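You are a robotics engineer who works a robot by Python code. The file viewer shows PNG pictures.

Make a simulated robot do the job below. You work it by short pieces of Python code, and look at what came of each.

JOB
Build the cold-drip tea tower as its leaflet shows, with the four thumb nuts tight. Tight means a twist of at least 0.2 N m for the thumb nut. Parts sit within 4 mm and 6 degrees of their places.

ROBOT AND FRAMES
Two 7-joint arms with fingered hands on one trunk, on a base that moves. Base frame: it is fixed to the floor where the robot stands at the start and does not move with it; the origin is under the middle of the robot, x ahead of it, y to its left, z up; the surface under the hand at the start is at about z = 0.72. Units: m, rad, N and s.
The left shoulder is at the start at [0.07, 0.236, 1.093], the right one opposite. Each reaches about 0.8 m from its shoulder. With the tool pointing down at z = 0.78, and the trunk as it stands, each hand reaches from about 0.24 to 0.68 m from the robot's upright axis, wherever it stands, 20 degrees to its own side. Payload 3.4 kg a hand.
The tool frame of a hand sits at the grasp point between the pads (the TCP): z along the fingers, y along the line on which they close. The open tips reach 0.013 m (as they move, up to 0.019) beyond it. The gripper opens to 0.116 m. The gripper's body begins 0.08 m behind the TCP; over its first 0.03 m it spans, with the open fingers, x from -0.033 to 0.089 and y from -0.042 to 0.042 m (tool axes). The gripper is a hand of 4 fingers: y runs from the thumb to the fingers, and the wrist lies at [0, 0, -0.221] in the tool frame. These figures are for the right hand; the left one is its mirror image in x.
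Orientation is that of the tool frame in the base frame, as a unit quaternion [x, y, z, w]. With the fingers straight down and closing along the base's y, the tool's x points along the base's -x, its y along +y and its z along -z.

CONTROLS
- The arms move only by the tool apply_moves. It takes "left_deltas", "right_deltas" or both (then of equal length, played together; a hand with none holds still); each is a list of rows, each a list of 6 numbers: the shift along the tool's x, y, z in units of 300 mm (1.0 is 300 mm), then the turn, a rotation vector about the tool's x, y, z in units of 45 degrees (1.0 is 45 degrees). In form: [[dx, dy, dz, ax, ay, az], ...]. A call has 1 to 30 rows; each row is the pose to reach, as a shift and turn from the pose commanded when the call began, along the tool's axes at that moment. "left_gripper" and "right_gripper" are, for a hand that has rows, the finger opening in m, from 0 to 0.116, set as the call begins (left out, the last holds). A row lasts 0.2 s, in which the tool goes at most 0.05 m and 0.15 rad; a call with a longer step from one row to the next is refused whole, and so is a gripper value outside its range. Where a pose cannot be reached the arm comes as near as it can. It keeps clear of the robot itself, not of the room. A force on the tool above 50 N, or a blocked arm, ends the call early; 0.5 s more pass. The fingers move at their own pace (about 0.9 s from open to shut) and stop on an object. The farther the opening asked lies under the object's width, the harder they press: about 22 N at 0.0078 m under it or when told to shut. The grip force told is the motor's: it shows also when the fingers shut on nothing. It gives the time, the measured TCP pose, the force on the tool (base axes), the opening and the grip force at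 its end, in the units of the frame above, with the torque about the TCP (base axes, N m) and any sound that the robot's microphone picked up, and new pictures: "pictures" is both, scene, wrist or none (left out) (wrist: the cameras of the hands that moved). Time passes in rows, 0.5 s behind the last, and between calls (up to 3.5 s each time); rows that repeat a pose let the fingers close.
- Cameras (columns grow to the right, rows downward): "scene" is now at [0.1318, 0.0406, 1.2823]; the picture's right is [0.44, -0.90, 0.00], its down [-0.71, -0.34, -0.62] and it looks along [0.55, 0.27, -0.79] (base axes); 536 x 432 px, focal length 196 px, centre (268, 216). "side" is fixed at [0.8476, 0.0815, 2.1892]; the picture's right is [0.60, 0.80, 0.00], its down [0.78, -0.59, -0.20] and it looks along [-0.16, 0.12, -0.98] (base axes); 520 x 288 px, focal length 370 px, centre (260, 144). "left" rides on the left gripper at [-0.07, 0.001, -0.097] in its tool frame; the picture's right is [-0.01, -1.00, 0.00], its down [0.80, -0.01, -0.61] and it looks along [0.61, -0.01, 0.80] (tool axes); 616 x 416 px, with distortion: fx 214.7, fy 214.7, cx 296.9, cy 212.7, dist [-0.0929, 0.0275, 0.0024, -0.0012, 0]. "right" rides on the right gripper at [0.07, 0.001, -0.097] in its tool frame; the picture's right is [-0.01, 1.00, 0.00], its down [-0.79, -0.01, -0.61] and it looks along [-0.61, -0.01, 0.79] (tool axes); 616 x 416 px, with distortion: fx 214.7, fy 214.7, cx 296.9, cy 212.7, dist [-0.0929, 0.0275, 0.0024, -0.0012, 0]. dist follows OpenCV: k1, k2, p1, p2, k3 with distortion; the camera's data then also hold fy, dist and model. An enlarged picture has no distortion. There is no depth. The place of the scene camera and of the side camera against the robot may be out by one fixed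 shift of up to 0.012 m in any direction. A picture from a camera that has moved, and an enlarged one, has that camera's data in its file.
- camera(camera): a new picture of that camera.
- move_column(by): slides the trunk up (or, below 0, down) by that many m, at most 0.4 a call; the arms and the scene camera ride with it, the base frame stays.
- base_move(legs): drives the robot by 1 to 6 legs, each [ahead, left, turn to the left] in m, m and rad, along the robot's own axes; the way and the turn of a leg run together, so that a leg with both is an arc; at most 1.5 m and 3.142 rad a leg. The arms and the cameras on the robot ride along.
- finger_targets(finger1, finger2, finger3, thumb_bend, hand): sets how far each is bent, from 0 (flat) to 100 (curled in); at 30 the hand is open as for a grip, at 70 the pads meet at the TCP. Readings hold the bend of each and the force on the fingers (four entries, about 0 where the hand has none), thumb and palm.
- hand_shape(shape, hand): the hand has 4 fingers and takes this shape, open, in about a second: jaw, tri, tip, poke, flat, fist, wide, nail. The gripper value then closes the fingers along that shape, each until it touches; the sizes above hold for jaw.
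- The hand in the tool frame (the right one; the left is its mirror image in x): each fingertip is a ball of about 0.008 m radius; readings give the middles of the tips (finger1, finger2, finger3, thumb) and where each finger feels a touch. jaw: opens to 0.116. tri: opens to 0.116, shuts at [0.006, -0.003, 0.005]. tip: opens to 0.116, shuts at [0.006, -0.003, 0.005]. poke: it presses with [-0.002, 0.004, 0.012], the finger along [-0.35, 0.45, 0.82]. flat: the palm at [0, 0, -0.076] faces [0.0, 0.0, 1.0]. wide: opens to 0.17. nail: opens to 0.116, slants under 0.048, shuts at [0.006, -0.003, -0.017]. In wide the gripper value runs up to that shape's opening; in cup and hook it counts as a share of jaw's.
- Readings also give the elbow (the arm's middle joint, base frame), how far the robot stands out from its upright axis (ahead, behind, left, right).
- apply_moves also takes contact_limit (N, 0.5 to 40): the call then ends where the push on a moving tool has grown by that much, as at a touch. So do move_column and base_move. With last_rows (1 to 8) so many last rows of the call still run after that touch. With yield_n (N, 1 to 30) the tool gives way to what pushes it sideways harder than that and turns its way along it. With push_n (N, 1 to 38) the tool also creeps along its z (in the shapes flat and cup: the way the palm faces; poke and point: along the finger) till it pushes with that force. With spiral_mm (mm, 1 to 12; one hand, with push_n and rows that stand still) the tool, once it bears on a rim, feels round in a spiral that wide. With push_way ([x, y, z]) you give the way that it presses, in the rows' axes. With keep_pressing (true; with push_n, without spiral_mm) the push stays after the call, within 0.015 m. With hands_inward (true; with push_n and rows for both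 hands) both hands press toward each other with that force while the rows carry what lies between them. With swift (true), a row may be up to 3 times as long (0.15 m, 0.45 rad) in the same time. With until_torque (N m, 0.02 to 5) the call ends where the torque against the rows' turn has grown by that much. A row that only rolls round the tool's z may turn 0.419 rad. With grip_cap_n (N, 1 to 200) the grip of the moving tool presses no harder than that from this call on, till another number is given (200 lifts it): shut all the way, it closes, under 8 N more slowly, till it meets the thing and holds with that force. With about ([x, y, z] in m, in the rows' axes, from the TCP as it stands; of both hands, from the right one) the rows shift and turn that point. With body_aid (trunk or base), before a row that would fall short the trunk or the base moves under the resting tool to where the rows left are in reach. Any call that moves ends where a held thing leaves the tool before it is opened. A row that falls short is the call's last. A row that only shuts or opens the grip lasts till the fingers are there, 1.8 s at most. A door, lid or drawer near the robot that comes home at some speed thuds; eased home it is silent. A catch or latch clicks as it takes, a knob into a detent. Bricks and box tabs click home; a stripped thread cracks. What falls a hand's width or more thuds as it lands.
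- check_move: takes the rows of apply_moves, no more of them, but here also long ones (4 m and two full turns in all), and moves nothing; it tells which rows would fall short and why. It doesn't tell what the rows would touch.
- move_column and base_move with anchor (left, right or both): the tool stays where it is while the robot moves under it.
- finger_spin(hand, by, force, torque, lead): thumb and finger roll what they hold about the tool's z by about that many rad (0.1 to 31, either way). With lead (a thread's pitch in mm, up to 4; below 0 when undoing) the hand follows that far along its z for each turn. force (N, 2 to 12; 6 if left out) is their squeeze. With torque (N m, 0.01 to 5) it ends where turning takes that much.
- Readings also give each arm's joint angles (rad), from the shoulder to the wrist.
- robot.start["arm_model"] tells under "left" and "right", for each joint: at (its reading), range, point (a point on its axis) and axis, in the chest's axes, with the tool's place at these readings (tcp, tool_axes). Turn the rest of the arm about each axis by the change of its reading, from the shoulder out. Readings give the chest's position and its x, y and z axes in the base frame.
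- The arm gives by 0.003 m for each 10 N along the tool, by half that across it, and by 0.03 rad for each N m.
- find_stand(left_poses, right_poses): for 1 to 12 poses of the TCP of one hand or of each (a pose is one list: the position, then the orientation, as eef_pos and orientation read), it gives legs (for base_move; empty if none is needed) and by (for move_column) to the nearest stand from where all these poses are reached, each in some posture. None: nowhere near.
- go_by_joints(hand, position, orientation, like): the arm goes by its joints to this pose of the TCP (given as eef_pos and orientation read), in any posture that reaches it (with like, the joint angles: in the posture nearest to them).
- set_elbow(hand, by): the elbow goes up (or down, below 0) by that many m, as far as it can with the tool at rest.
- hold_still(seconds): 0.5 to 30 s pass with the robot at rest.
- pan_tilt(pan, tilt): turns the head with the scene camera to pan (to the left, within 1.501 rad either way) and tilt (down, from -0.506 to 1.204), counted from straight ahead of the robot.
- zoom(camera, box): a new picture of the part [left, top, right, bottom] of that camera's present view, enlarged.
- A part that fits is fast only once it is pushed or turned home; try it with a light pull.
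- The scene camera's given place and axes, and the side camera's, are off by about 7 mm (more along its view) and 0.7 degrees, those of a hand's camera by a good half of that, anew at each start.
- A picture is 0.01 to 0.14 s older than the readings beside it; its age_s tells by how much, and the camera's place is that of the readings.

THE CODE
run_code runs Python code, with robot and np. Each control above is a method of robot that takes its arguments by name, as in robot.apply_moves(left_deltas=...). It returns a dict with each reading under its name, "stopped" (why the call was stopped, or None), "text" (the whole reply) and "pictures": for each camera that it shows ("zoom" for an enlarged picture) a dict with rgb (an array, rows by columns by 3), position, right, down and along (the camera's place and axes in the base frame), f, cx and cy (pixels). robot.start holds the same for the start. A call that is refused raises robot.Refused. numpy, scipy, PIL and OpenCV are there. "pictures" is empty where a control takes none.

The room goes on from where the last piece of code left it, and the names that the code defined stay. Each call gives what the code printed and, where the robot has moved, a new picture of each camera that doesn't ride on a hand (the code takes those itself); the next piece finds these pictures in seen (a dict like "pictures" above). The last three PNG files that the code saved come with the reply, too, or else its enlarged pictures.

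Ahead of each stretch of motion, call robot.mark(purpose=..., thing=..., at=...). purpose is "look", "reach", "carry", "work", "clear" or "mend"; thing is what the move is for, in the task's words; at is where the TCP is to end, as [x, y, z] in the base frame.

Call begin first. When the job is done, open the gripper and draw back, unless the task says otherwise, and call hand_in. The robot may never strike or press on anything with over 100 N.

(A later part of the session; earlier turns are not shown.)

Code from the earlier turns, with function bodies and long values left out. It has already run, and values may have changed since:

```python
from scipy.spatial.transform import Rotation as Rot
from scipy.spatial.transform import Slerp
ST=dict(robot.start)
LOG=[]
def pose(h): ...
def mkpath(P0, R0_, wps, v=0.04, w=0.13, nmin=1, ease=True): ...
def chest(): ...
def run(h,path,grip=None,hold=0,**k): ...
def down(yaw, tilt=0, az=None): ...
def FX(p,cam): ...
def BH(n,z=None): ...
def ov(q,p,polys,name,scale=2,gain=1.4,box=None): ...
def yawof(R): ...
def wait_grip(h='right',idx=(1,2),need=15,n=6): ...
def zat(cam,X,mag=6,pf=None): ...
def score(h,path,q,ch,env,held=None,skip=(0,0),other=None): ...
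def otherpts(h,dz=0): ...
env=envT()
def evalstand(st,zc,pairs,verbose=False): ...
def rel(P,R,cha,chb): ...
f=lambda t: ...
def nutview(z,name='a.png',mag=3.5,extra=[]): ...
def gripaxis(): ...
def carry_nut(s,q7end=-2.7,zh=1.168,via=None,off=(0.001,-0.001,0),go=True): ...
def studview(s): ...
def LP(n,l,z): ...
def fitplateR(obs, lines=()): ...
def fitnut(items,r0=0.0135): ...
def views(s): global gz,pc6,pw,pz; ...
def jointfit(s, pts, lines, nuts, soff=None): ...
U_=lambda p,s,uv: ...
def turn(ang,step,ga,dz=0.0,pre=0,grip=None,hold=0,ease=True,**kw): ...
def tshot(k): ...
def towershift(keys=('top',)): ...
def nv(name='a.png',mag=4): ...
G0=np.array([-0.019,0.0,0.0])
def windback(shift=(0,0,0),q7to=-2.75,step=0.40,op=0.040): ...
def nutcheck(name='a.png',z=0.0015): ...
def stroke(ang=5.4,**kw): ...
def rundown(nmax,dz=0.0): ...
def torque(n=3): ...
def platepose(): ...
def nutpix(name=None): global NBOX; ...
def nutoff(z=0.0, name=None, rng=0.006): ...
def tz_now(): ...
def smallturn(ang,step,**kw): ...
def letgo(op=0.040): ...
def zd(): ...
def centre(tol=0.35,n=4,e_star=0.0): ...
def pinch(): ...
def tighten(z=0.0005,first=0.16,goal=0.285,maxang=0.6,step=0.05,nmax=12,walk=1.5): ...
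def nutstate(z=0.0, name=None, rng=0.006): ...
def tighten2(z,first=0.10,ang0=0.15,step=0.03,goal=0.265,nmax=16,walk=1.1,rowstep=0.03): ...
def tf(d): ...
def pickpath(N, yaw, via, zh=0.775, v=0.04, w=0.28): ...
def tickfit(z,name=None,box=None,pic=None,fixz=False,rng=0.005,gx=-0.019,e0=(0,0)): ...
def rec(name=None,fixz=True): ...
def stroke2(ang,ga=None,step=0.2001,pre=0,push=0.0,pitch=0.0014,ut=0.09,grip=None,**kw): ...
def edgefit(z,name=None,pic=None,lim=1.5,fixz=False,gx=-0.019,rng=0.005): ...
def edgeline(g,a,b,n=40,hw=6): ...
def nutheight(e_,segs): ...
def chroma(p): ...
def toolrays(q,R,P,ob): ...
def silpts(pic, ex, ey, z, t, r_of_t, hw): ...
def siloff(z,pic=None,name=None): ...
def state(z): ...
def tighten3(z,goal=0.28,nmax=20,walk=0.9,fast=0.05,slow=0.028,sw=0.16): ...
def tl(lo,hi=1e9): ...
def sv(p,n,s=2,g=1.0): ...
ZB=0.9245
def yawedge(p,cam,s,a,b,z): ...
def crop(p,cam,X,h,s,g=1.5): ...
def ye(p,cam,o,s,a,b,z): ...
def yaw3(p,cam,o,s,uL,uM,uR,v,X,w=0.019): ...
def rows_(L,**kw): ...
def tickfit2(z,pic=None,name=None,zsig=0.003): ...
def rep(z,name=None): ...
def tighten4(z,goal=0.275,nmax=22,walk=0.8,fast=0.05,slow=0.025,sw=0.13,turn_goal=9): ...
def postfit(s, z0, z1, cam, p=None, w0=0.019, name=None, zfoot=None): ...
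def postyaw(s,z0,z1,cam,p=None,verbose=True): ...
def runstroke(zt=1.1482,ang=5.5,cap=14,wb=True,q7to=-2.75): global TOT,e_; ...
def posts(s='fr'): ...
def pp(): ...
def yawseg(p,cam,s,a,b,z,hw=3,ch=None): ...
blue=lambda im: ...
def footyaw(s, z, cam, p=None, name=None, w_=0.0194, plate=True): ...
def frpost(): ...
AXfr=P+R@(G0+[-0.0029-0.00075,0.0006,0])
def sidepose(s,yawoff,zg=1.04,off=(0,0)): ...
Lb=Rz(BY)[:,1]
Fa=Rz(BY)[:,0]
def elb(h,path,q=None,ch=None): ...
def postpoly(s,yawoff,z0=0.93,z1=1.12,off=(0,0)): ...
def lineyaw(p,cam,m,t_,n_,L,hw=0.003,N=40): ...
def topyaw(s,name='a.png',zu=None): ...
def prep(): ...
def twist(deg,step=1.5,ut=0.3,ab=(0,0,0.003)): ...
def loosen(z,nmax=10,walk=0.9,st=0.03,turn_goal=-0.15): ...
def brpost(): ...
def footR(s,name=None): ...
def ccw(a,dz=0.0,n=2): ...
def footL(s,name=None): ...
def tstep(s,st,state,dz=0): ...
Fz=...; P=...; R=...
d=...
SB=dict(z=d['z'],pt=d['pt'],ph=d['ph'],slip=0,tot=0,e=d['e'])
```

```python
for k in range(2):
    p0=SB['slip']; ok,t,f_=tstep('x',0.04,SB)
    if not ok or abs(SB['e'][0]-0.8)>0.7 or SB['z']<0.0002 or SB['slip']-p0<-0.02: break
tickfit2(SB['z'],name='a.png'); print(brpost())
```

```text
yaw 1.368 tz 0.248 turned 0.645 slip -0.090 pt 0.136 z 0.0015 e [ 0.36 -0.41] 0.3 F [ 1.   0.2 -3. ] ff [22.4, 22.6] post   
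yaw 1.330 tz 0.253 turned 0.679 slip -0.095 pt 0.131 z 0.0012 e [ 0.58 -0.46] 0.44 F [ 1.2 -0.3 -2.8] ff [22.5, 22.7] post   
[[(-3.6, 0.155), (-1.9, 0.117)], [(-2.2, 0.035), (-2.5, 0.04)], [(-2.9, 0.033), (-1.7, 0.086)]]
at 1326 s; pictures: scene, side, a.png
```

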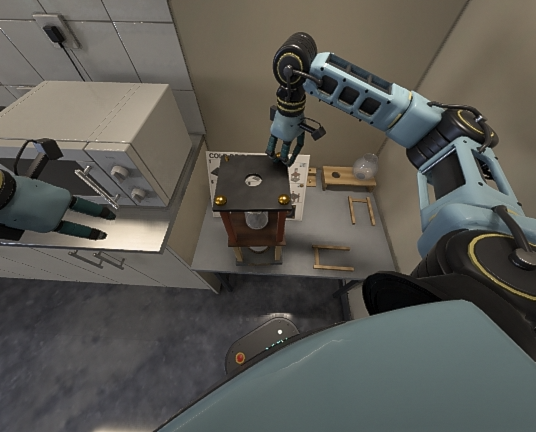

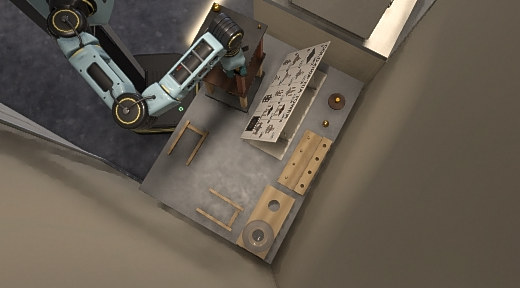

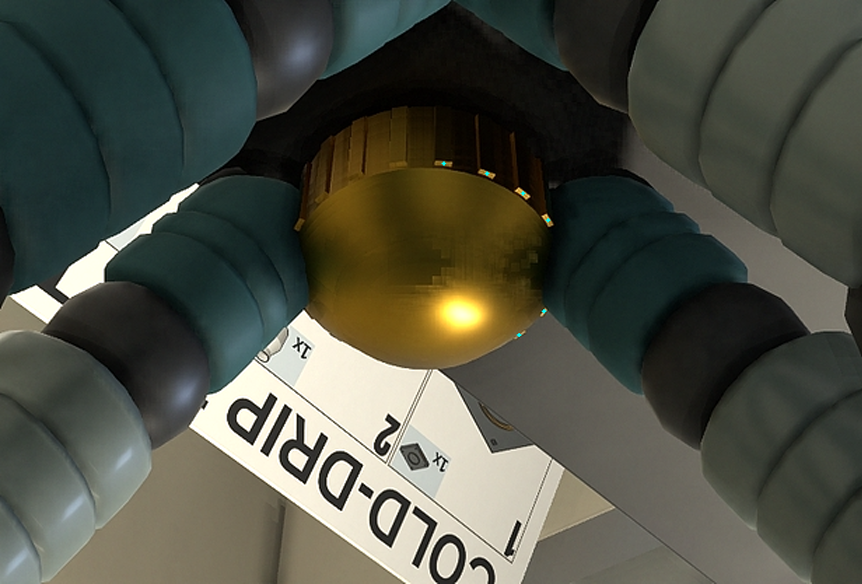

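```python
def hop(s,yaw,off=(0,0),zt=1.1485,lift=0.0015):
    P,R=pose('right'); Rn=down(yaw); Pn=BH(s,zt)+np.r_[off,0]-Rn@G0
    robot.mark(purpose='reach',thing={'fr':'front-right','fl':'front-left','br':'back-right','bl':'back-left'}[s]+' thumb nut',at=[float(v) for v in Pn])
    P1=P+[0,0,lift+0.001]; Rm=Slerp([0,1],Rot.from_matrix([R,Rn]))(0.5).as_matrix()
    path=[(P+[0,0,lift],R),(P1,R)]+mkpath(P1,R,[(P+[0,0,0.03],R),((P+Pn)/2+[0,0,0.042],Rm),(Pn+[0,0,0.03],Rn)],v=0.035)+[(Pn+[0,0,0.018],Rn),(Pn+[0,0,0.008],Rn),(Pn+[0,0,0.002],Rn),(Pn,Rn)]
    return path
path=hop('fr',1.72,off=(AXfr-BH('fr'))[:2]*0.5+[0.0005,-0.0003]); print(len(path),score('right',path,ST['right_joint angles'],chest(),{k:v for k,v in env.items() if not k.startswith('post')},other=otherpts('left')))
r=run('right',path,grip=0.040); print(r['stopped'],ST['right_wrist_force'],np.round(ST['right_joint angles'],2),yawof(pose('right')[1]))
d=rep(0.0025,name='a.png'); print(tf(tickfit(d['z'],fixz=True)),brpost(),footyaw('fr',ZB,'right'),towershift(('top','base')))
```

```text
13 ({'arm': 0.133, 'hand': 0.044, 'mar': 0.09, 'self': 0.154, 'err': 0.0, 'other': 0.271}, array([ 1.2856,  1.1835, -1.0829,  2.3194, -1.4971,  1.8062,  1.9491]))
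None [0.0, -0.2, 0.2] [ 1.41  1.19 -1.2   2.32 -1.47  1.77  1.97] 1.7080724781110868
t 1329.0 z 1.1485 q7 1.969 Ftool [ 0.2  0.  -0.2] tz -0.020 grip 0.1 ff [0.0, 0.0] touch [] tips [[-0.0189, 0.0284, 0.0052], [-0.019, -0.0283, 0.0048]] {'e': array([ 2.99, -0.11]), 'z': 0.00095, 'n': 16, 'rms': 0.58, 'ph': 0.077, 'pt': -0.1} 
{'e': array([ 3.01, -0.11]), 'z': 0.00095, 'n': 7, 'rms': 0.19, 'ph': 0.077, 'pt': -0.1} [[(-1.9, 0.07), (-0.9, 0.066)], [(1.1, 0.14), (-1.6, 0.025)], [(-3.2, 0.023), (-3.5, 0.033)]] [(-3.3, 0.01), (-6.3, 0.078)] {'ctr': [0.3, 0.4], 'base': [-0.0, -0.0]}
at 1329 s; pictures: scene, side, a.png
```

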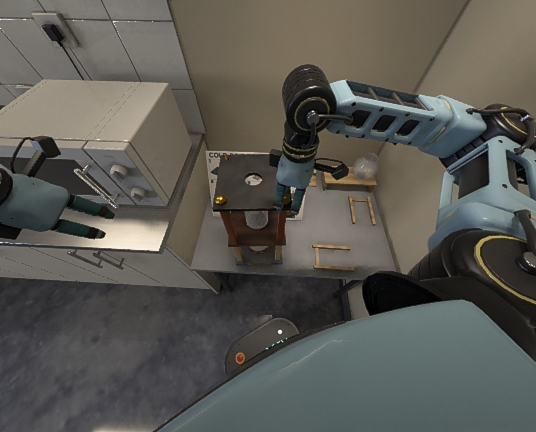

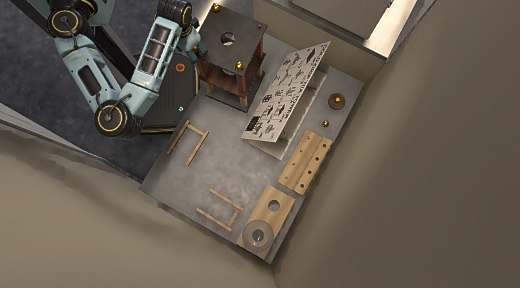

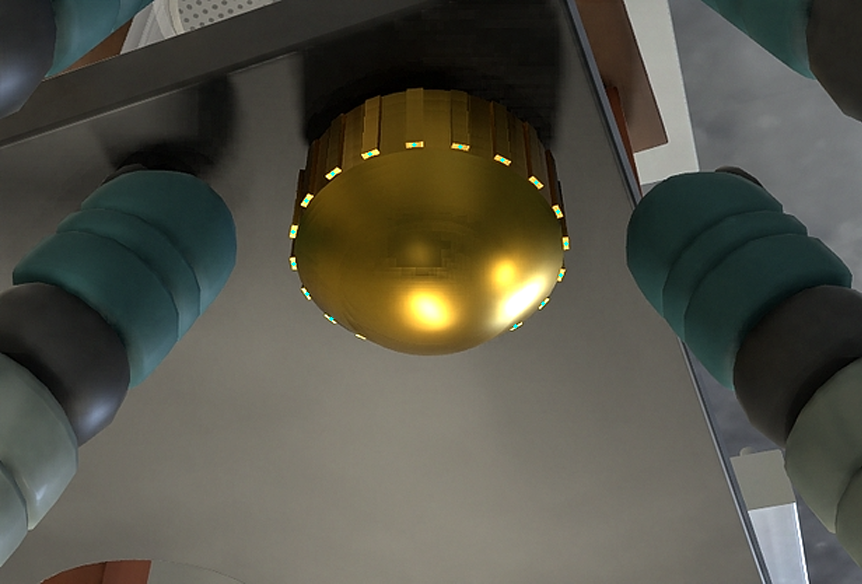

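```python
rows_([(0.0022,0,-0.0012,-0.04)]); d=rep(0.0022)
if abs(d['e'][0]-0.8)>0.35 or abs(d['z']-0.0021)>0.0007:
    rows_([((d['e'][0]-0.8)*1e-3,0,(d['z']-0.0021)*0.8,0)]); d=rep(0.0022)
```

```text
t 1329.6 z 1.1473 q7 1.930 Ftool [0.3 0.4 0.4] tz 0.027 grip 0.0 ff [0.0, 0.0] touch [] tips [[-0.0189, 0.0284, 0.0052], [-0.019, -0.0283, 0.0048]] {'e': array([ 1.48, -0.01]), 'z': 0.00165, 'n': 16, 'rms': 0.42, 'ph': 0.075, 'pt': -0.068} 
t 1330.1 z 1.1484 q7 1.929 Ftool [-0.5 -0.5 -0.4] tz 0.015 grip 0.0 ff [0.0, 0.0] touch [] tips [[-0.0189, 0.0284, 0.0052], [-0.019, -0.0283, 0.0048]] {'e': array([ 0.49, -0.59]), 'z': 0.0021, 'n': 16, 'rms': 0.62, 'ph': 0.077, 'pt': -0.065}
at 1330 s; pictures: scene, side, 2494_zoom.png, 2496_zoom.png
```

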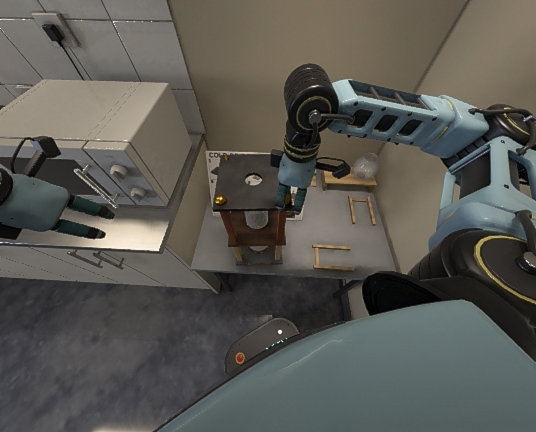

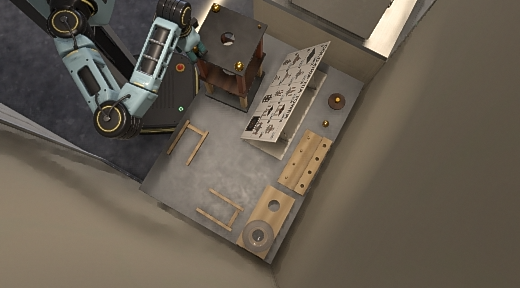

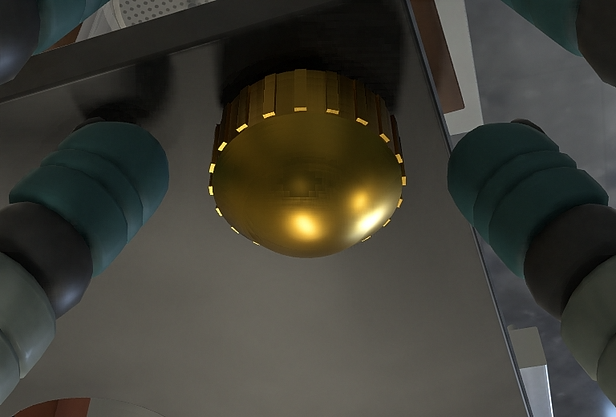

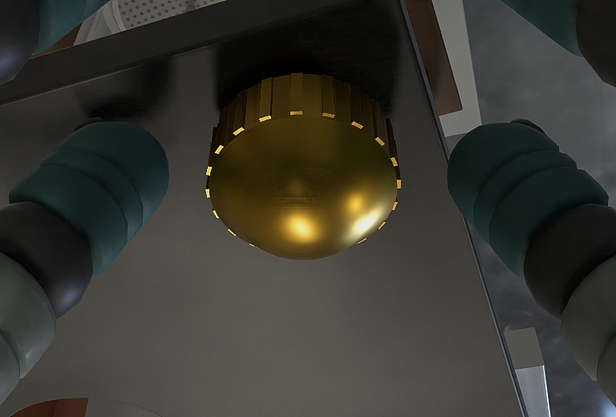

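```python
robot.mark(purpose='work',thing='front-right thumb nut, tighten',at=[float(v) for v in pose('right')[0]])
rows_([(-0.0002,0,0,0)],right_gripper=0.0,grip_cap_n=200); wait_grip(need=17,n=3); d=rep(0.0015,name='a.png')
```

```text
t 1332.5 z 1.1488 q7 1.929 Ftool [-0.6  0.4  1.5] tz -0.024 grip 21.4 ff [19.4, 19.5] touch [[-0.0188, 0.0134, 0.0039], [-0.0195, -0.0126, 0.0041]] tips [[-0.0188, 0.0177, 0.0036], [-0.019, -0.0175, 0.0037]] {'e': array([0.38, 0.06]), 'z': 0.00179, 'n': 10, 'rms': 0.26, 'ph': 0.078, 'pt': -0.065}
at 1333 s; pictures: scene, side, a.png
```

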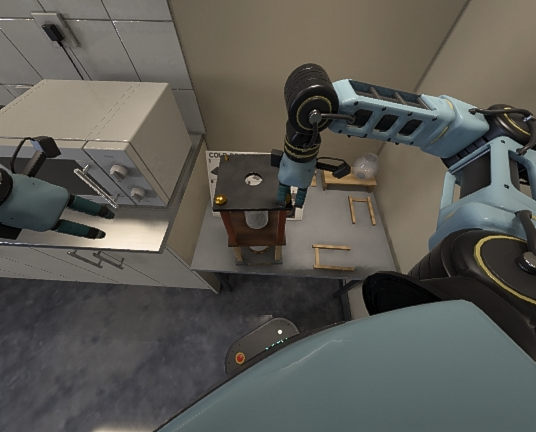

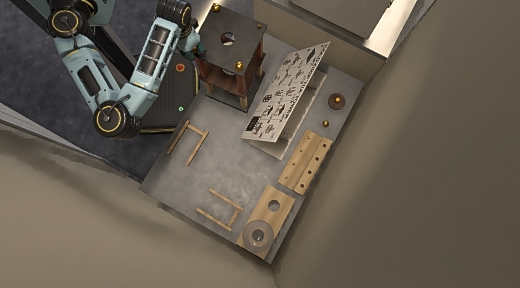

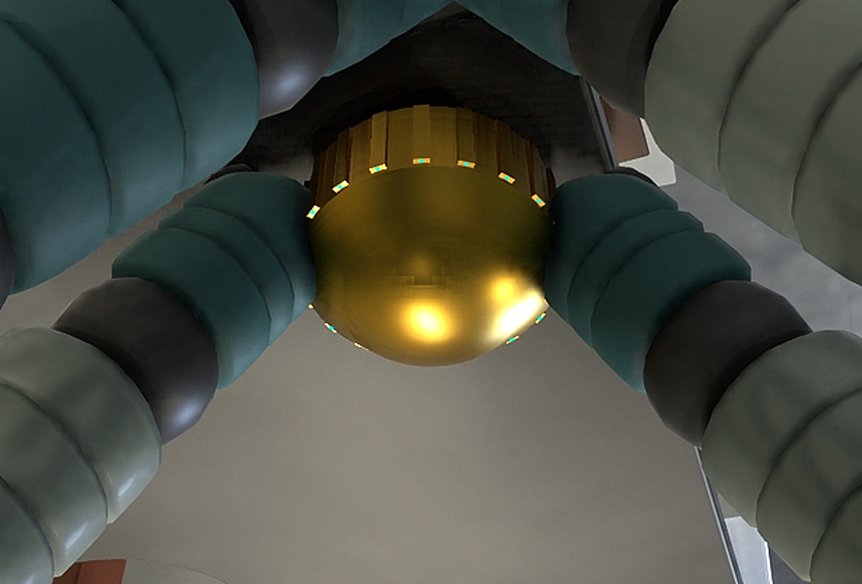

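```python
def frp():
    out=[]
    for cam in ('right','scene'):
        try: out.append(footyaw('fr',ZB,cam))
        except Exception: out.append(None)
    return out
rows_([(-0.0006,0,0.002,0)]); SF=dict(z=d['z'],pt=d['pt'],ph=d['ph'],slip=0,tot=0,e=d['e'])
for k in range(6):
    p0=SF['slip']; ok,t,f_=tstep('x',0.06,SF)
    if not ok or abs(SF['e'][0]-0.7)>0.9 or SF['z']<0.0002 or (k>1 and SF['slip']-p0<-0.025): break
    if k==2: print(frp())
tickfit2(SF['z'],name='a.png'); print(frp())
```

```text
yaw 1.690 tz 0.117 turned 0.009 slip -0.043 pt 0.206 z 0.0013 e [0.54 0.14] 0.44 F [ 1.9  0.3 -1.5] ff [21.3, 20.4] post   
yaw 1.634 tz 0.117 turned 0.047 slip -0.061 pt 0.188 z 0.0014 e [0.5  0.13] 0.35 F [ 0.8  1.4 -1.9] ff [21.4, 20.9] post   
yaw 1.572 tz 0.159 turned 0.102 slip -0.068 pt 0.181 z 0.0013 e [0.51 0.19] 0.46 F [ 1.5  1.2 -2.3] ff [22.0, 20.9] post   
[[(-3.9, 0.01), (-4.1, 0.023)], [(-4.1, 0.042), (-2.0, 0.055)]]
yaw 1.518 tz 0.169 turned 0.147 slip -0.076 pt 0.173 z 0.0011 e [0.45 0.13] 0.34 F [ 2.3  0.1 -3.4] ff [21.9, 21.6] post   
yaw 1.455 tz 0.191 turned 0.204 slip -0.083 pt 0.166 z 0.0010 e [0.59 0.17] 0.28 F [ 1.5 -0.1 -4.1] ff [22.2, 21.6] post   
yaw 1.395 tz 0.197 turned 0.259 slip -0.088 pt 0.161 z 0.0011 e [0.49 0.16] 0.39 F [ 1.2  0.3 -3.5] ff [22.3, 21.5] post   
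[[(-4.1, 0.016), (-4.2, 0.012)], [(-3.5, 0.012), (-3.5, 0.075)]]
at 1338 s; pictures: scene, side, a.png
```

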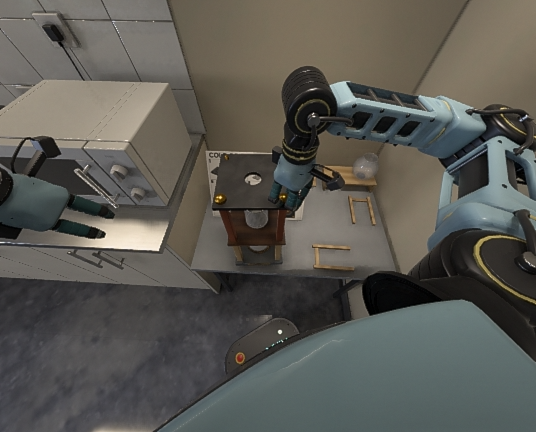

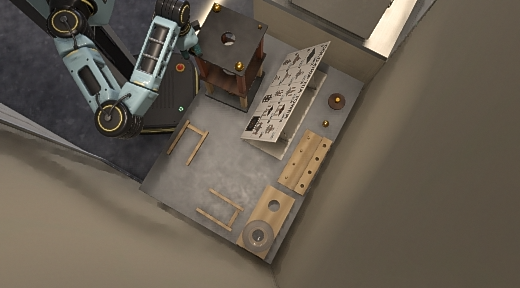

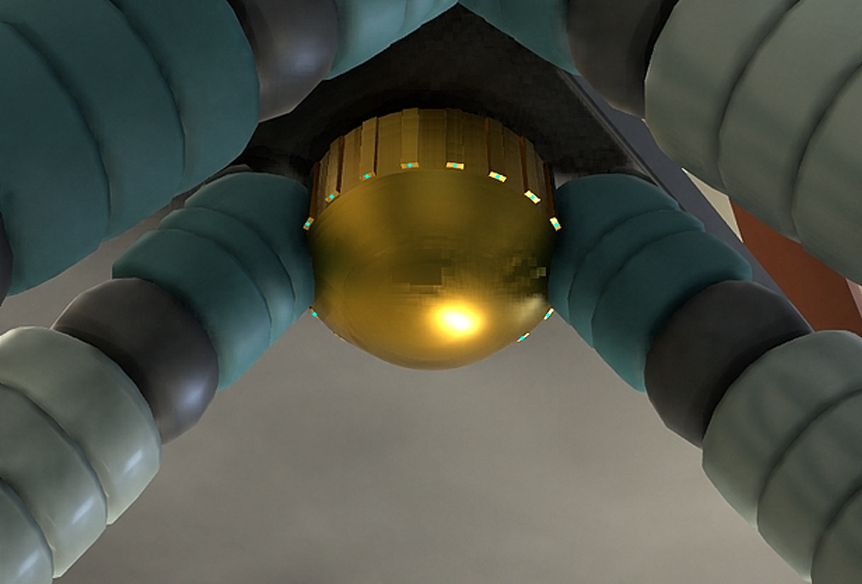

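```python
s0=siloff(0.001)[0]
for k in range(6):
    p0=SF['slip']; ok,t,f_=tstep('x',0.05 if k<3 else 0.04,SF); s1=siloff(0.001)[0]; print('    sil',s1-s0)
    if abs(s1[0]-s0[0])>0.7 or (ok and (SF['z']<0.0001 or SF['slip']-p0<-0.025)) or t<0.16: break
tickfit2(SF['z'],name='a.png'); print(frp())
```

```text
yaw 1.343 tz 0.219 turned 0.307 slip -0.092 pt 0.157 z 0.0015 e [0.24 0.15] 0.74 F [ 0.8  0.1 -0.6] ff [21.9, 21.9] post   
    sil [ 0.16 -0.04]
yaw 1.294 tz 0.177 turned 0.344 slip -0.103 pt 0.146 z 0.0013 e [0.51 0.15] 0.43 F [-0.4  0.3 -1.2] ff [22.2, 21.8] post   
    sil [0.19 0.  ]
yaw 1.244 tz 0.216 turned 0.392 slip -0.106 pt 0.143 z 0.0012 e [0.43 0.17] 0.26 F [ 1.6  0.4 -3.1] ff [22.8, 22.1] post   
    sil [-0.05 -0.01]
yaw 1.204 tz 0.249 turned 0.423 slip -0.115 pt 0.134 z 0.0015 e [0.31 0.2 ] 0.38 F [ 1.7  0.1 -1.7] ff [22.5, 22.1] post   
    sil [ 0.23 -0.02]
yaw 1.162 tz 0.226 turned 0.458 slip -0.121 pt 0.128 z 0.0019 e [-0.11  0.23] 0.35 F [ 0.4 -0.6 -2.2] ff [22.3, 22.6] post   
    sil [ 0.11 -0.04]
yaw 1.124 tz 0.265 turned 0.496 slip -0.121 pt 0.128 z 0.0017 e [0.05 0.21] 0.26 F [ 0.8  0.5 -1.2] ff [22.5, 22.4] post   
    sil [ 0.11 -0.03]
[[(-4.5, 0.014), (-4.4, 0.018)], [(-5.3, 0.042), (-2.9, 0.058)]]
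at 1342 s; pictures: scene, side, a.png
```

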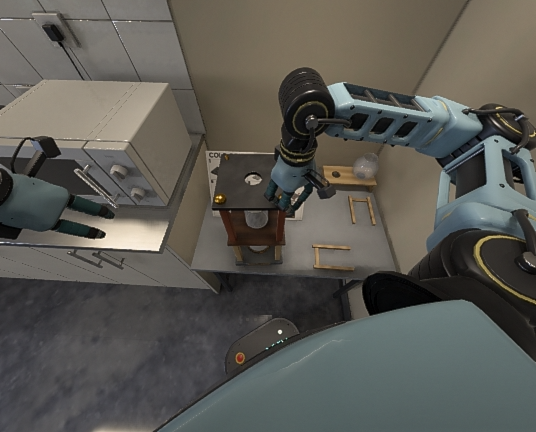

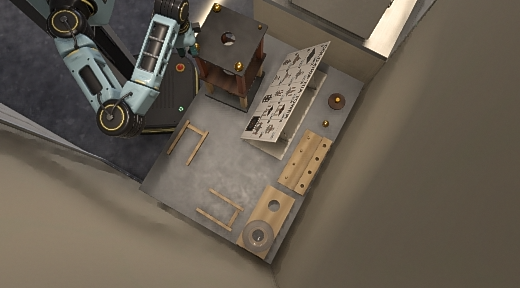

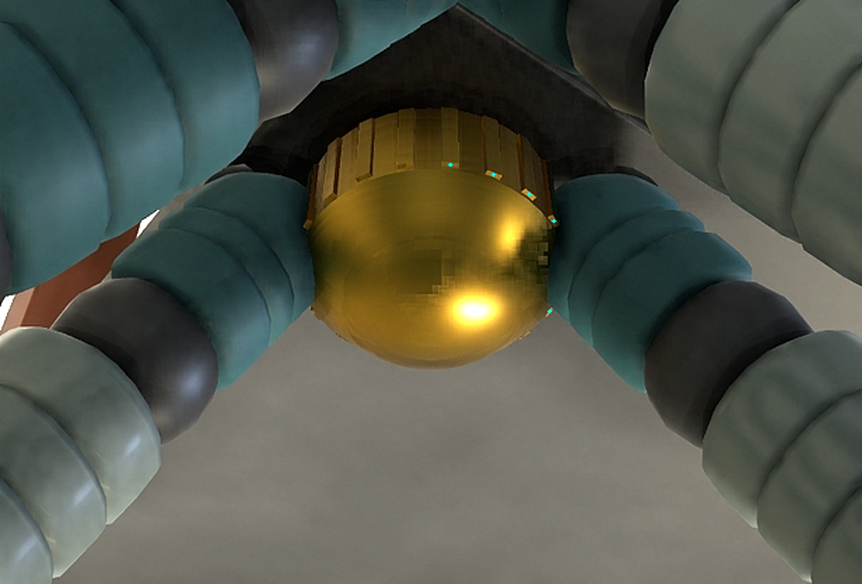

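```python
for k in range(2):
    p0=SF['slip']; ok,t,f_=tstep('x',0.035,SF); s1=siloff(0.001)[0]; print('    sil',s1-s0)
    if abs(s1[0]-s0[0])>0.7 or (ok and (SF['z']<0.0001 or SF['slip']-p0<-0.02)) or t<0.17: break
print(frp())
for s in LOG:
    if 'right_eef_pos' in s and 1.14<s['right_eef_pos'][2]<1.155:
        R_=Rot.from_quat(s['right_orientation']).as_matrix(); a=np.array(s['right_eef_pos'])+R_@G0
        if np.linalg.norm(a[:2]-BH('fl')[:2])<0.02:
            yx=np.arctan2(R_[1,0],R_[0,0]); tz=s['right_ft_torque'][2]-np.cross(R_@G0,s['right_wrist_force'])[2]*0.5
            print('%.1f yaw %.3f q7 %.3f pt(ph=.25) %.3f tz %.3f ff %s axis %s z %.4f'%(s['clock'],yawof(R_),s['right_joint angles'][6],(0.25+yx)%(np.pi/10),tz,s['right_finger forces'][1:3],((a[:2]-BH('fl')[:2])*1000).round(1),s['right_eef_pos'][2]))
```

```text
yaw 1.094 tz 0.265 turned 0.496 slip -0.121 pt 0.128 z 0.0017 e [ 0.1  -0.02] 2 F [ 1.  -0.5 -3.2] ff [22.9, 22.9] post   
    sil [-0.06 -0.03]
yaw 1.054 tz 0.268 turned 0.496 slip -0.121 pt 0.128 z 0.0017 e [ 0.29 -0.04] 2 F [ 0.6 -0.8 -2.5] ff [22.7, 23.2] post   
    sil [ 0.11 -0.03]
[[(-4.7, 0.018), (-4.6, 0.027)], [(-4.9, 0.036), (-3.3, 0.109)]]
471.7 yaw 0.255 q7 -2.684 pt(ph=.25) 0.191 tz 0.001 ff [12.4, 12.5] axis [-0.   0.2] z 1.1509
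476.3 yaw -2.547 q7 -0.026 pt(ph=.25) 0.216 tz 0.071 ff [12.6, 12.9] axis [ 0.9 -4.9] z 1.1496
481.0 yaw 0.889 q7 2.873 pt(ph=.25) 0.196 tz 0.029 ff [12.6, 12.8] axis [-2.  -1.2] z 1.1482
485.8 yaw 0.233 q7 -2.642 pt(ph=.25) 0.168 tz -0.039 ff [0.0, 0.0] axis [ 0.3 -1.8] z 1.1490
497.1 yaw 2.564 q7 1.194 pt(ph=.25) 0.301 tz 0.050 ff [12.1, 11.9] axis [ 0.2 -2.2] z 1.1484
499.9 yaw 1.110 q7 2.707 pt(ph=.25) 0.103 tz -0.023 ff [12.1, 11.9] axis [-0.1 -3.1] z 1.1473
504.4 yaw 0.293 q7 -2.686 pt(ph=.25) 0.229 tz 0.008 ff [0.0, 0.0] axis [-1.1 -2.1] z 1.1511
515.9 yaw 1.169 q7 2.653 pt(ph=.25) 0.163 tz 0.057 ff [12.3, 12.7] axis [-0.8 -1.7] z 1.1496
524.6 yaw 0.295 q7 -2.688 pt(ph=.25) 0.231 tz 0.005 ff [0.0, 0.1] axis [-0.2 -0.9] z 1.1495
533.1 yaw 1.172 q7 2.658 pt(ph=.25) 0.166 tz -0.009 ff [12.4, 12.8] axis [-1.  -2.5] z 1.1482
537.8 yaw 0.303 q7 -2.698 pt(ph=.25) 0.239 tz 0.029 ff [0.0, 0.1] axis [-0.6 -2. ] z 1.1488
550.0 yaw 1.179 q7 2.649 pt(ph=.25) 0.173 tz 0.071 ff [4.4, 0.1] axis [-2.  -3.3] z 1.1492
555.0 yaw 1.179 q7 2.646 pt(ph=.25) 0.173 tz -0.019 ff [0.0, 0.0] axis [-1.6 -2. ] z 1.1450
557.6 yaw 2.749 q7 1.011 pt(ph=.25) 0.172 tz -0.019 ff [0.1, 0.0] axis [ 0.8 -0.7] z 1.1457
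560.0 yaw 2.749 q7 1.011 pt(ph=.25) 0.172 tz -0.016 ff [19.1, 19.0] axis [ 0.5 -2.2] z 1.1458
561.2 yaw 2.636 q7 1.129 pt(ph=.25) 0.059 tz 0.098 ff [19.4, 19.9] axis [ 0.3 -2.2] z 1.1457
561.8 yaw 2.636 q7 1.127 pt(ph=.25) 0.059 tz 0.091 ff [19.4, 20.1] axis [ 0.3 -2.2] z 1.1456
563.1 yaw 2.576 q7 1.190 pt(ph=.25) 0.313 tz 0.194 ff [20.3, 20.6] axis [ 0.2 -2. ] z 1.1448
563.6 yaw 2.576 q7 1.192 pt(ph=.25) 0.313 tz 0.227 ff [20.3, 20.6] axis [ 0.1 -2. ] z 1.1448
565.5 yaw 2.454 q7 1.312 pt(ph=.25) 0.191 tz 0.066 ff [18.7, 17.7] axis [ 0.7 -1.8] z 1.1447
566.0 yaw 2.454 q7 1.312 pt(ph=.25) 0.191 tz 0.070 ff [18.8, 17.7] axis [ 0.7 -1.7] z 1.1447
568.0 yaw 2.454 q7 1.316 pt(ph=.25) 0.191 tz 0.008 ff [0.1, 1.0] axis [ 0.6 -1.9] z 1.1447
568.8 yaw 2.454 q7 1.312 pt(ph=.25) 0.191 tz -0.033 ff [0.0, 0.1] axis [ 1.6 -0.4] z 1.1459
569.5 yaw 2.454 q7 1.318 pt(ph=.25) 0.191 tz 0.013 ff [0.1, 0.1] axis [-0.2  0.8] z 1.1465
574.8 yaw 2.454 q7 1.318 pt(ph=.25) 0.191 tz 0.010 ff [19.7, 20.0] axis [-1.3  0.8] z 1.1448
579.1 yaw 2.241 q7 1.543 pt(ph=.25) 0.292 tz 0.149 ff [18.6, 20.1] axis [-0.4 -1.3] z 1.1458
582.5 yaw 2.237 q7 1.546 pt(ph=.25) 0.288 tz 0.003 ff [0.0, 0.2] axis [-0.3 -1.5] z 1.1455
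583.0 yaw 2.237 q7 1.543 pt(ph=.25) 0.288 tz -0.046 ff [0.1, 0.0] axis [ 0.5 -2.4] z 1.1465
583.5 yaw 2.237 q7 1.543 pt(ph=.25) 0.288 tz 0.014 ff [0.0, 0.0] axis [-0.  -1.7] z 1.1464
588.8 yaw 2.235 q7 1.545 pt(ph=.25) 0.286 tz -0.056 ff [19.0, 19.4] axis [ 0.2 -1.5] z 1.1460
592.1 yaw 2.127 q7 1.658 pt(ph=.25) 0.178 tz 0.099 ff [18.9, 19.9] axis [ 0.4 -0.8] z 1.1469
593.7 yaw 2.103 q7 1.682 pt(ph=.25) 0.154 tz 0.181 ff [19.4, 19.5] axis [ 0.6 -0.6] z 1.1471
595.3 yaw 2.078 q7 1.709 pt(ph=.25) 0.129 tz 0.208 ff [19.3, 20.2] axis [-0.  -0.7] z 1.1470
596.8 yaw 2.050 q7 1.737 pt(ph=.25) 0.101 tz 0.183 ff [19.9, 20.2] axis [ 0.1 -0.5] z 1.1469
598.2 yaw 2.032 q7 1.758 pt(ph=.25) 0.083 tz 0.207 ff [19.8, 20.5] axis [-1.1 -0.2] z 1.1474
599.8 yaw 2.001 q7 1.785 pt(ph=.25) 0.052 tz 0.220 ff [20.4, 20.7] axis [-0.9 -0.1] z 1.1473
601.2 yaw 1.981 q7 1.808 pt(ph=.25) 0.032 tz 0.241 ff [20.7, 21.1] axis [ 0.6 -0.9] z 1.1472
602.6 yaw 1.955 q7 1.843 pt(ph=.25) 0.006 tz 0.228 ff [20.7, 21.4] axis [-0.4 -0.6] z 1.1459
604.5 yaw 1.928 q7 1.869 pt(ph=.25) 0.293 tz 0.221 ff [21.0, 21.1] axis [-0.2 -0.4] z 1.1459
608.2 yaw 1.919 q7 1.881 pt(ph=.25) 0.284 tz 0.017 ff [0.0, 0.5] axis [-0.7 -0.1] z 1.1455
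608.9 yaw 1.919 q7 1.876 pt(ph=.25) 0.284 tz -0.014 ff [0.1, 1.1] axis [0.8 0.4] z 1.1452
610.1 yaw 1.919 q7 1.876 pt(ph=.25) 0.284 tz -0.042 ff [0.3, 2.2] axis [1.3 0.6] z 1.1455
610.8 yaw 1.919 q7 1.874 pt(ph=.25) 0.284 tz 0.032 ff [3.3, 4.0] axis [0.9 0.5] z 1.1453
611.5 yaw 1.921 q7 1.873 pt(ph=.25) 0.286 tz 0.080 ff [21.8, 20.3] axis [0.8 0.5] z 1.1450
619.4 yaw 1.320 q7 2.498 pt(ph=.25) 0.313 tz 0.085 ff [0.0, 0.0] axis [-0.6 -2.2] z 1.1468
621.5 yaw 1.320 q7 2.501 pt(ph=.25) 0.313 tz 0.011 ff [0.0, 0.0] axis [-0.3 -2.1] z 1.1470
623.2 yaw 2.020 q7 1.766 pt(ph=.25) 0.071 tz -0.003 ff [0.0, 2.4] axis [2.6 0. ] z 1.1459
623.8 yaw 2.020 q7 1.772 pt(ph=.25) 0.071 tz -0.018 ff [0.1, 0.3] axis [1.8 0.8] z 1.1469
629.8 yaw 2.020 q7 1.773 pt(ph=.25) 0.071 tz 0.006 ff [19.1, 20.1] axis [1.7 0.5] z 1.1465
633.0 yaw 1.911 q7 1.887 pt(ph=.25) 0.276 tz 0.142 ff [20.4, 21.3] axis [0.2 0.3] z 1.1462
634.8 yaw 1.852 q7 1.946 pt(ph=.25) 0.217 tz -0.006 ff [17.9, 18.9] axis [-0.4  0.8] z 1.1462
636.9 yaw 1.850 q7 1.948 pt(ph=.25) 0.215 tz 0.002 ff [0.0, 0.1] axis [-0.2  0.3] z 1.1467
at 1344 s; pictures: scene, side, 2554_zoom.png, 2556_zoom.png, 2558_zoom.png
```

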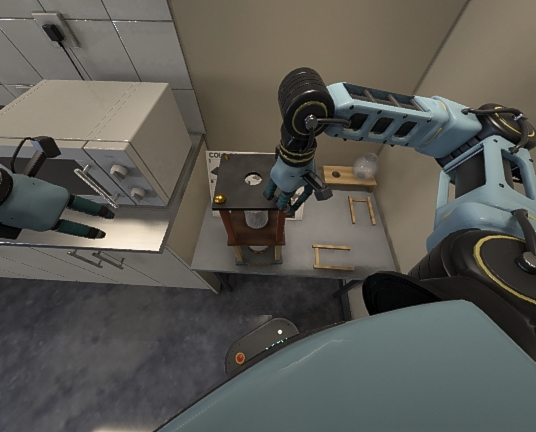

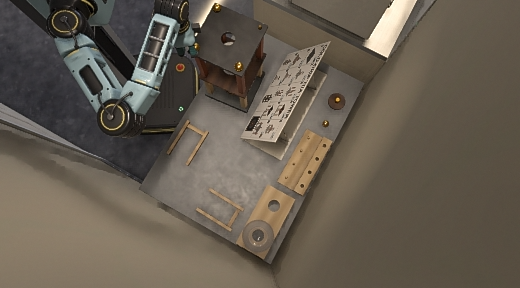

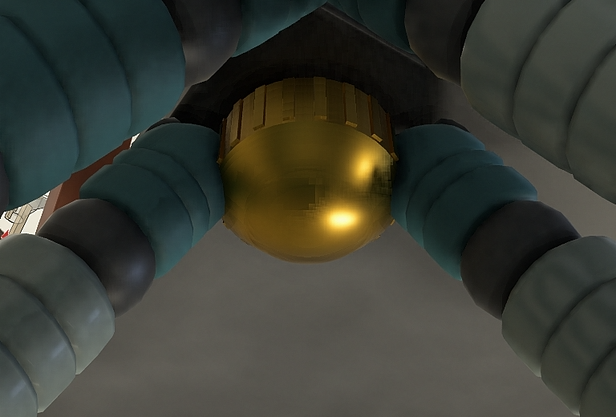

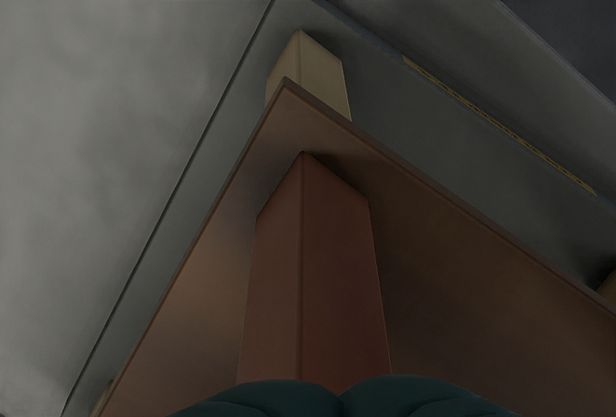

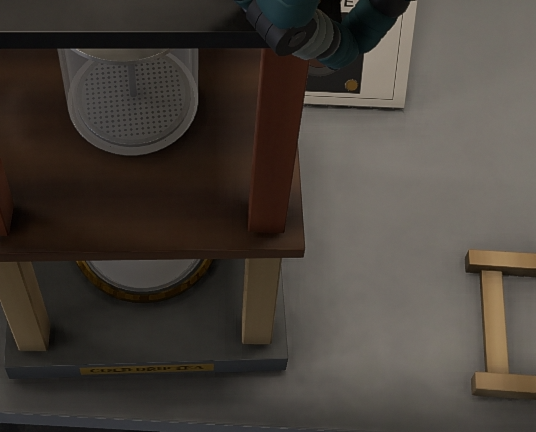

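```python
path=hop('fl',1.58,off=(0.0008,-0.0008),zt=1.149,lift=0.001); print(len(path),score('right',path,ST['right_joint angles'],chest(),{k:v for k,v in env.items() if not k.startswith('post')},other=otherpts('left')))
r=run('right',path,grip=0.040); print(r['stopped'],ST['right_wrist_force'],np.round(ST['right_joint angles'],2),yawof(pose('right')[1]))
d=rep(0.0025,name='a.png'); print(tf(tickfit(d['z'],fixz=True)),frp(),footyaw('fl',ZB,'right'),footyaw('fl',ZB,'scene'),towershift(('top','base')))
```

```text
13 ({'arm': 0.138, 'hand': 0.044, 'mar': 0.125, 'self': 0.118, 'err': 0.0, 'other': 0.127}, array([ 1.4715,  0.6059, -1.2919,  1.9204, -1.5722,  1.8073,  2.2735]))
None [0.1, 0.2, -1.0] [ 1.47  0.61 -1.3   1.91 -1.58  1.8   2.27] 1.572214765559923
t 1347.4 z 1.1470 q7 2.272 Ftool [-0.2 -0.1  1. ] tz 0.001 grip 0.0 ff [0.0, 0.0] touch [] tips [[-0.019, 0.0274, 0.005], [-0.0188, -0.0281, 0.0047]] {'e': array([2.26, 2.24]), 'z': -0.00042, 'n': 16, 'rms': 0.43, 'ph': 0.239, 'pt': -0.074} 
{'e': array([2.26, 2.26]), 'z': -0.00042, 'n': 7, 'rms': 0.15, 'ph': 0.238, 'pt': -0.075} [None, [(-3.5, 0.004), (-4.2, 0.07)]] [(-4.8, 0.009), (-5.0, 0.013)] [(-2.7, 0.038), (-4.6, 0.053)] {'ctr': [0.2, 0.4], 'base': [-0.0, -0.0]}
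at 1347 s; pictures: scene, side, a.png
```

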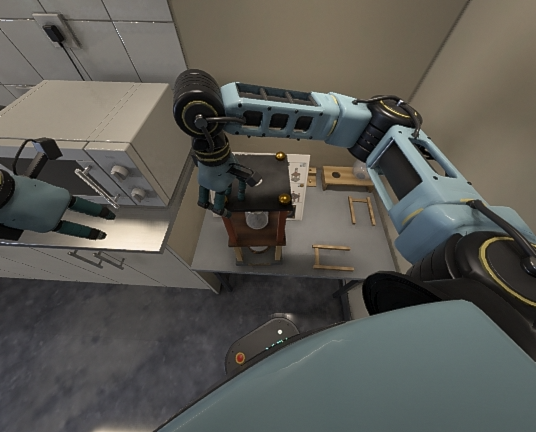

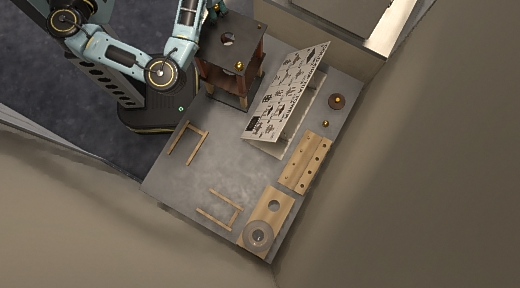

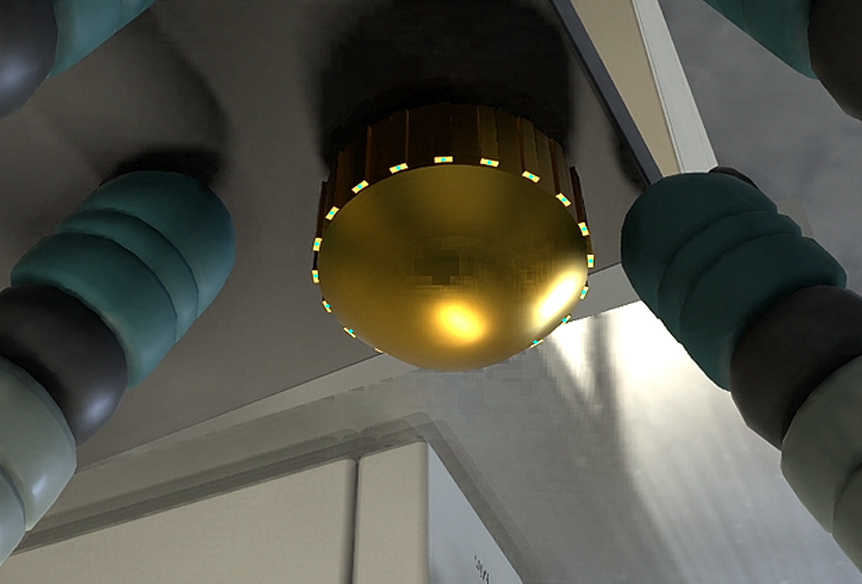

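```python
rows_([(0.0016,0.0022,-0.0025,-0.01)]); d=rep(0.0020)
if abs(d['e'][0]-0.75)>0.4 or abs(d['z']-0.0021)>0.0007:
    rows_([((d['e'][0]-0.75)*0.8e-3,d['e'][1]*0.5e-3,(d['z']-0.0021)*0.8,0)]); d=rep(0.0021)
```

```text
t 1347.9 z 1.1492 q7 2.276 Ftool [-0.3  0.6  0.1] tz -0.016 grip 0.0 ff [0.0, 0.0] touch [] tips [[-0.019, 0.0274, 0.005], [-0.0188, -0.0281, 0.0047]] {'e': array([1.04, 0.4 ]), 'z': 0.00246, 'n': 15, 'rms': 0.58, 'ph': 0.241, 'pt': -0.062}
at 1348 s; pictures: scene, side, 2575_zoom.png
```

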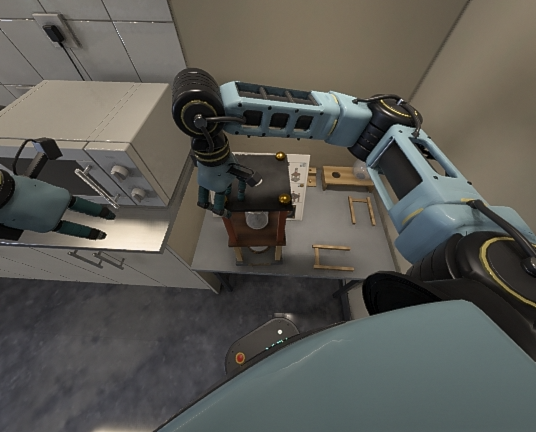

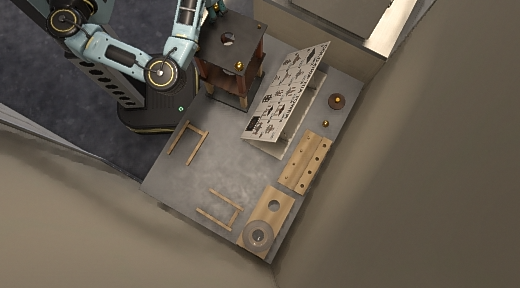

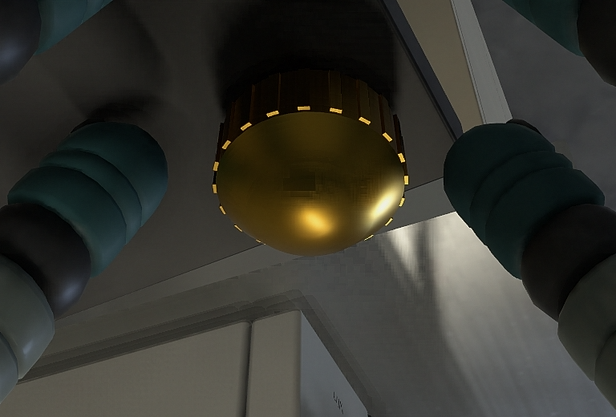

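```python
def frontline(z,inset,L,cx,hw=0.004,name=None,mag=4):
    m=BH('fl',z)-Fa*inset-Lb*cx; p=zat('right',m,mag); a=lineyaw(p,'right',m,Lb,-Fa,L,hw=hw,N=40)
    if name: ov(FX(p,'right'),p,a[3],name,1.5,2.0)
    return a[:3]
print('post',footyaw('fl',ZB,'right'),footyaw('fl',ZB,'right'),'light',footyaw('fl',0.748,'right'))
print('brown',frontline(ZB,0.0195,0.035,0.03,name='a.png'))
print('base',frontline(0.748,0.0195,0.04,0.04,hw=0.006,name='b.png'))
print('black',frontline(1.132,0.0195,0.025,0.05,name='c.png',mag=2.5))
```

```text
post [(-4.8, 0.009), (-4.8, 0.01)] [(-4.8, 0.01), (-4.8, 0.008)] light [(-0.2, 0.022), (0.4, 0.336)]
brown (0.14, np.float64(0.96), 0.067)
base (-0.65, np.float64(1.81), 0.124)
black (-0.94, np.float64(0.19), 0.038)
at 1348 s; pictures: a.png, b.png, c.png
```

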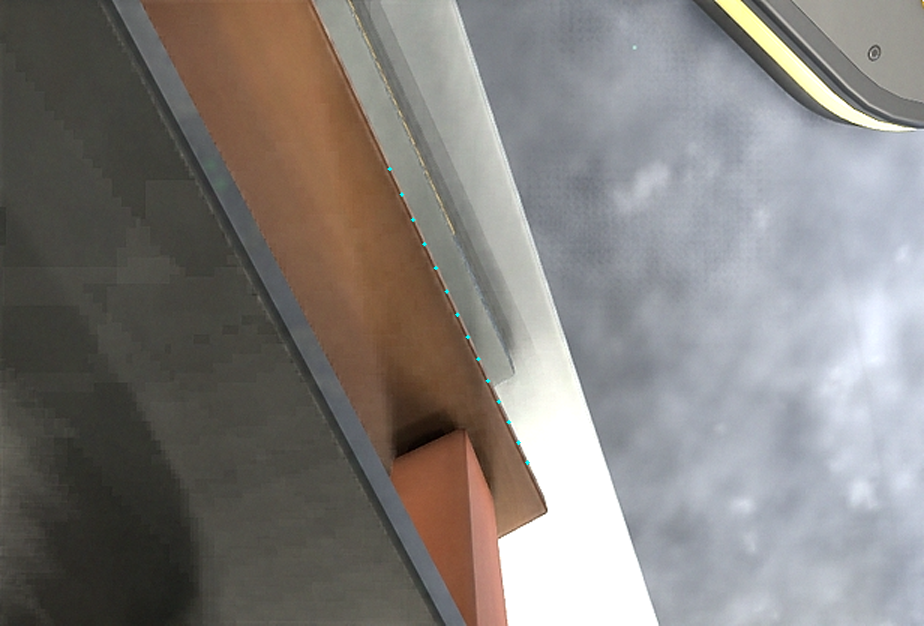

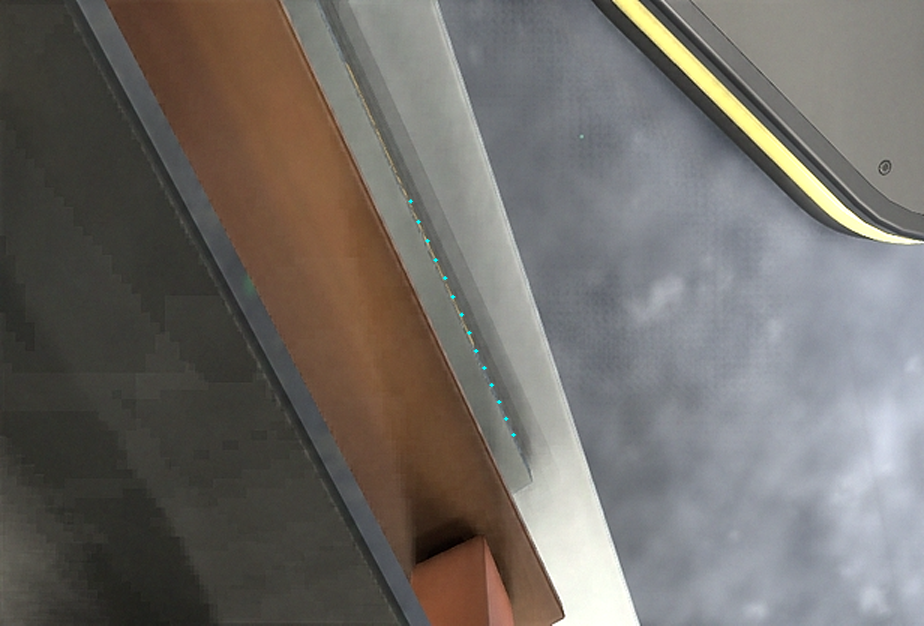

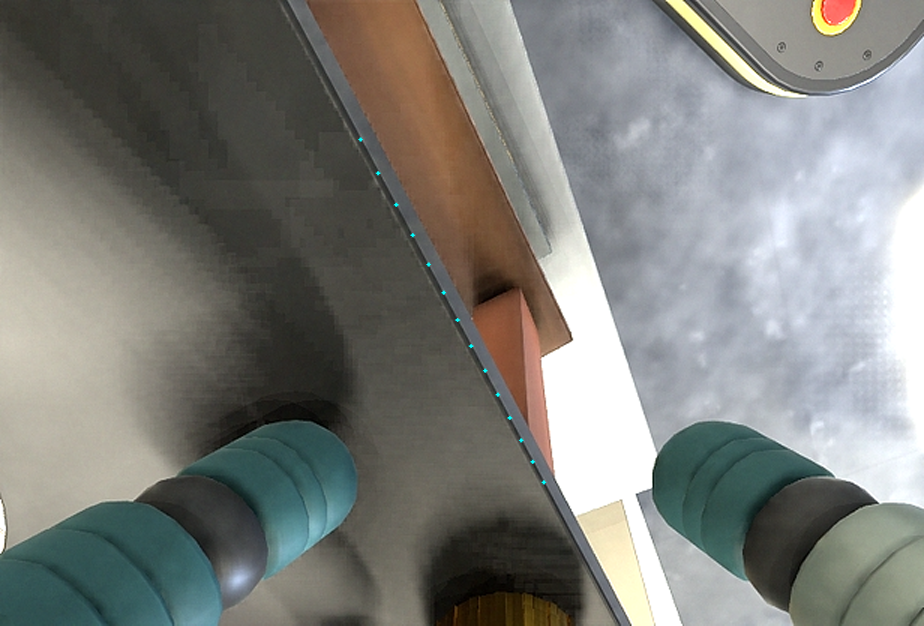

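```python
robot.mark(purpose='work',thing='front-left thumb nut, tighten',at=[float(v) for v in pose('right')[0]])
rows_([(0.0002,0,0.0002,0)],right_gripper=0.0,grip_cap_n=200); wait_grip(need=17,n=3); d=rep(0.0016,name='a.png')
if abs(d['e'][0]-0.75)<0.6:
    rows_([((d['e'][0]-0.75)*1e-3,0,0.0018,0)]); SL=dict(z=d['z'],pt=d['pt'],ph=d['ph'],slip=0,tot=0,e=d['e'])
    for k in range(7):
        p0=SL['slip']; ok,t,f_=tstep('x',0.055 if k<2 else 0.035,SL)
        if not ok or abs(SL['e'][0]-0.7)>0.9 or SL['z']<0.0002 or (k>2 and SL['slip']-p0<-0.022) or SL['tot']>0.125: break
    tickfit2(SL['z'],name='a.png'); print(footyaw('fl',ZB,'right'))
```

```text
t 1353.1 z 1.1476 q7 2.276 Ftool [-0.2 -0.2  0.6] tz 0.012 grip 22.0 ff [18.7, 18.6] touch [[-0.0193, 0.0138, 0.0042], [-0.0181, -0.013, 0.0045]] tips [[-0.0189, 0.0175, 0.0045], [-0.0193, -0.0169, 0.0048]] {'e': array([0.19, 0.32]), 'z': 0.00148, 'n': 10, 'rms': 0.44, 'ph': 0.244, 'pt': -0.059} 
yaw 1.531 tz 0.092 turned 0.003 slip -0.047 pt 0.208 z 0.0011 e [0.29 0.27] 0.35 F [-0.  -0.2  0. ] ff [19.4, 19.8] post   
yaw 1.476 tz 0.204 turned 0.016 slip -0.090 pt 0.165 z 0.0011 e [0.26 0.28] 0.5 F [ 0.4 -1.4 -1.9] ff [20.0, 20.7] post   
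yaw 1.442 tz 0.235 turned 0.021 slip -0.119 pt 0.136 z 0.0010 e [0.27 0.26] 0.52 F [ 0.5 -0.6 -1.8] ff [20.2, 21.9] post   
yaw 1.412 tz 0.269 turned 0.045 slip -0.124 pt 0.131 z 0.0010 e [0.23 0.33] 0.47 F [ 0.4 -1.  -2.2] ff [21.0, 21.5] post   
yaw 1.379 tz 0.266 turned 0.076 slip -0.127 pt 0.128 z 0.0010 e [0.27 0.31] 0.54 F [-0.9 -0.6 -1.9] ff [20.8, 21.8] post   
yaw 1.343 tz 0.301 turned 0.089 slip -0.151 pt 0.104 z 0.0007 e [0.53 0.31] 0.39 F [-0.2 -0.2 -4.3] ff [21.9, 22.7] post   
[(-6.1, 0.015), (-6.1, 0.019)]
at 1358 s; pictures: scene, side, a.png
```

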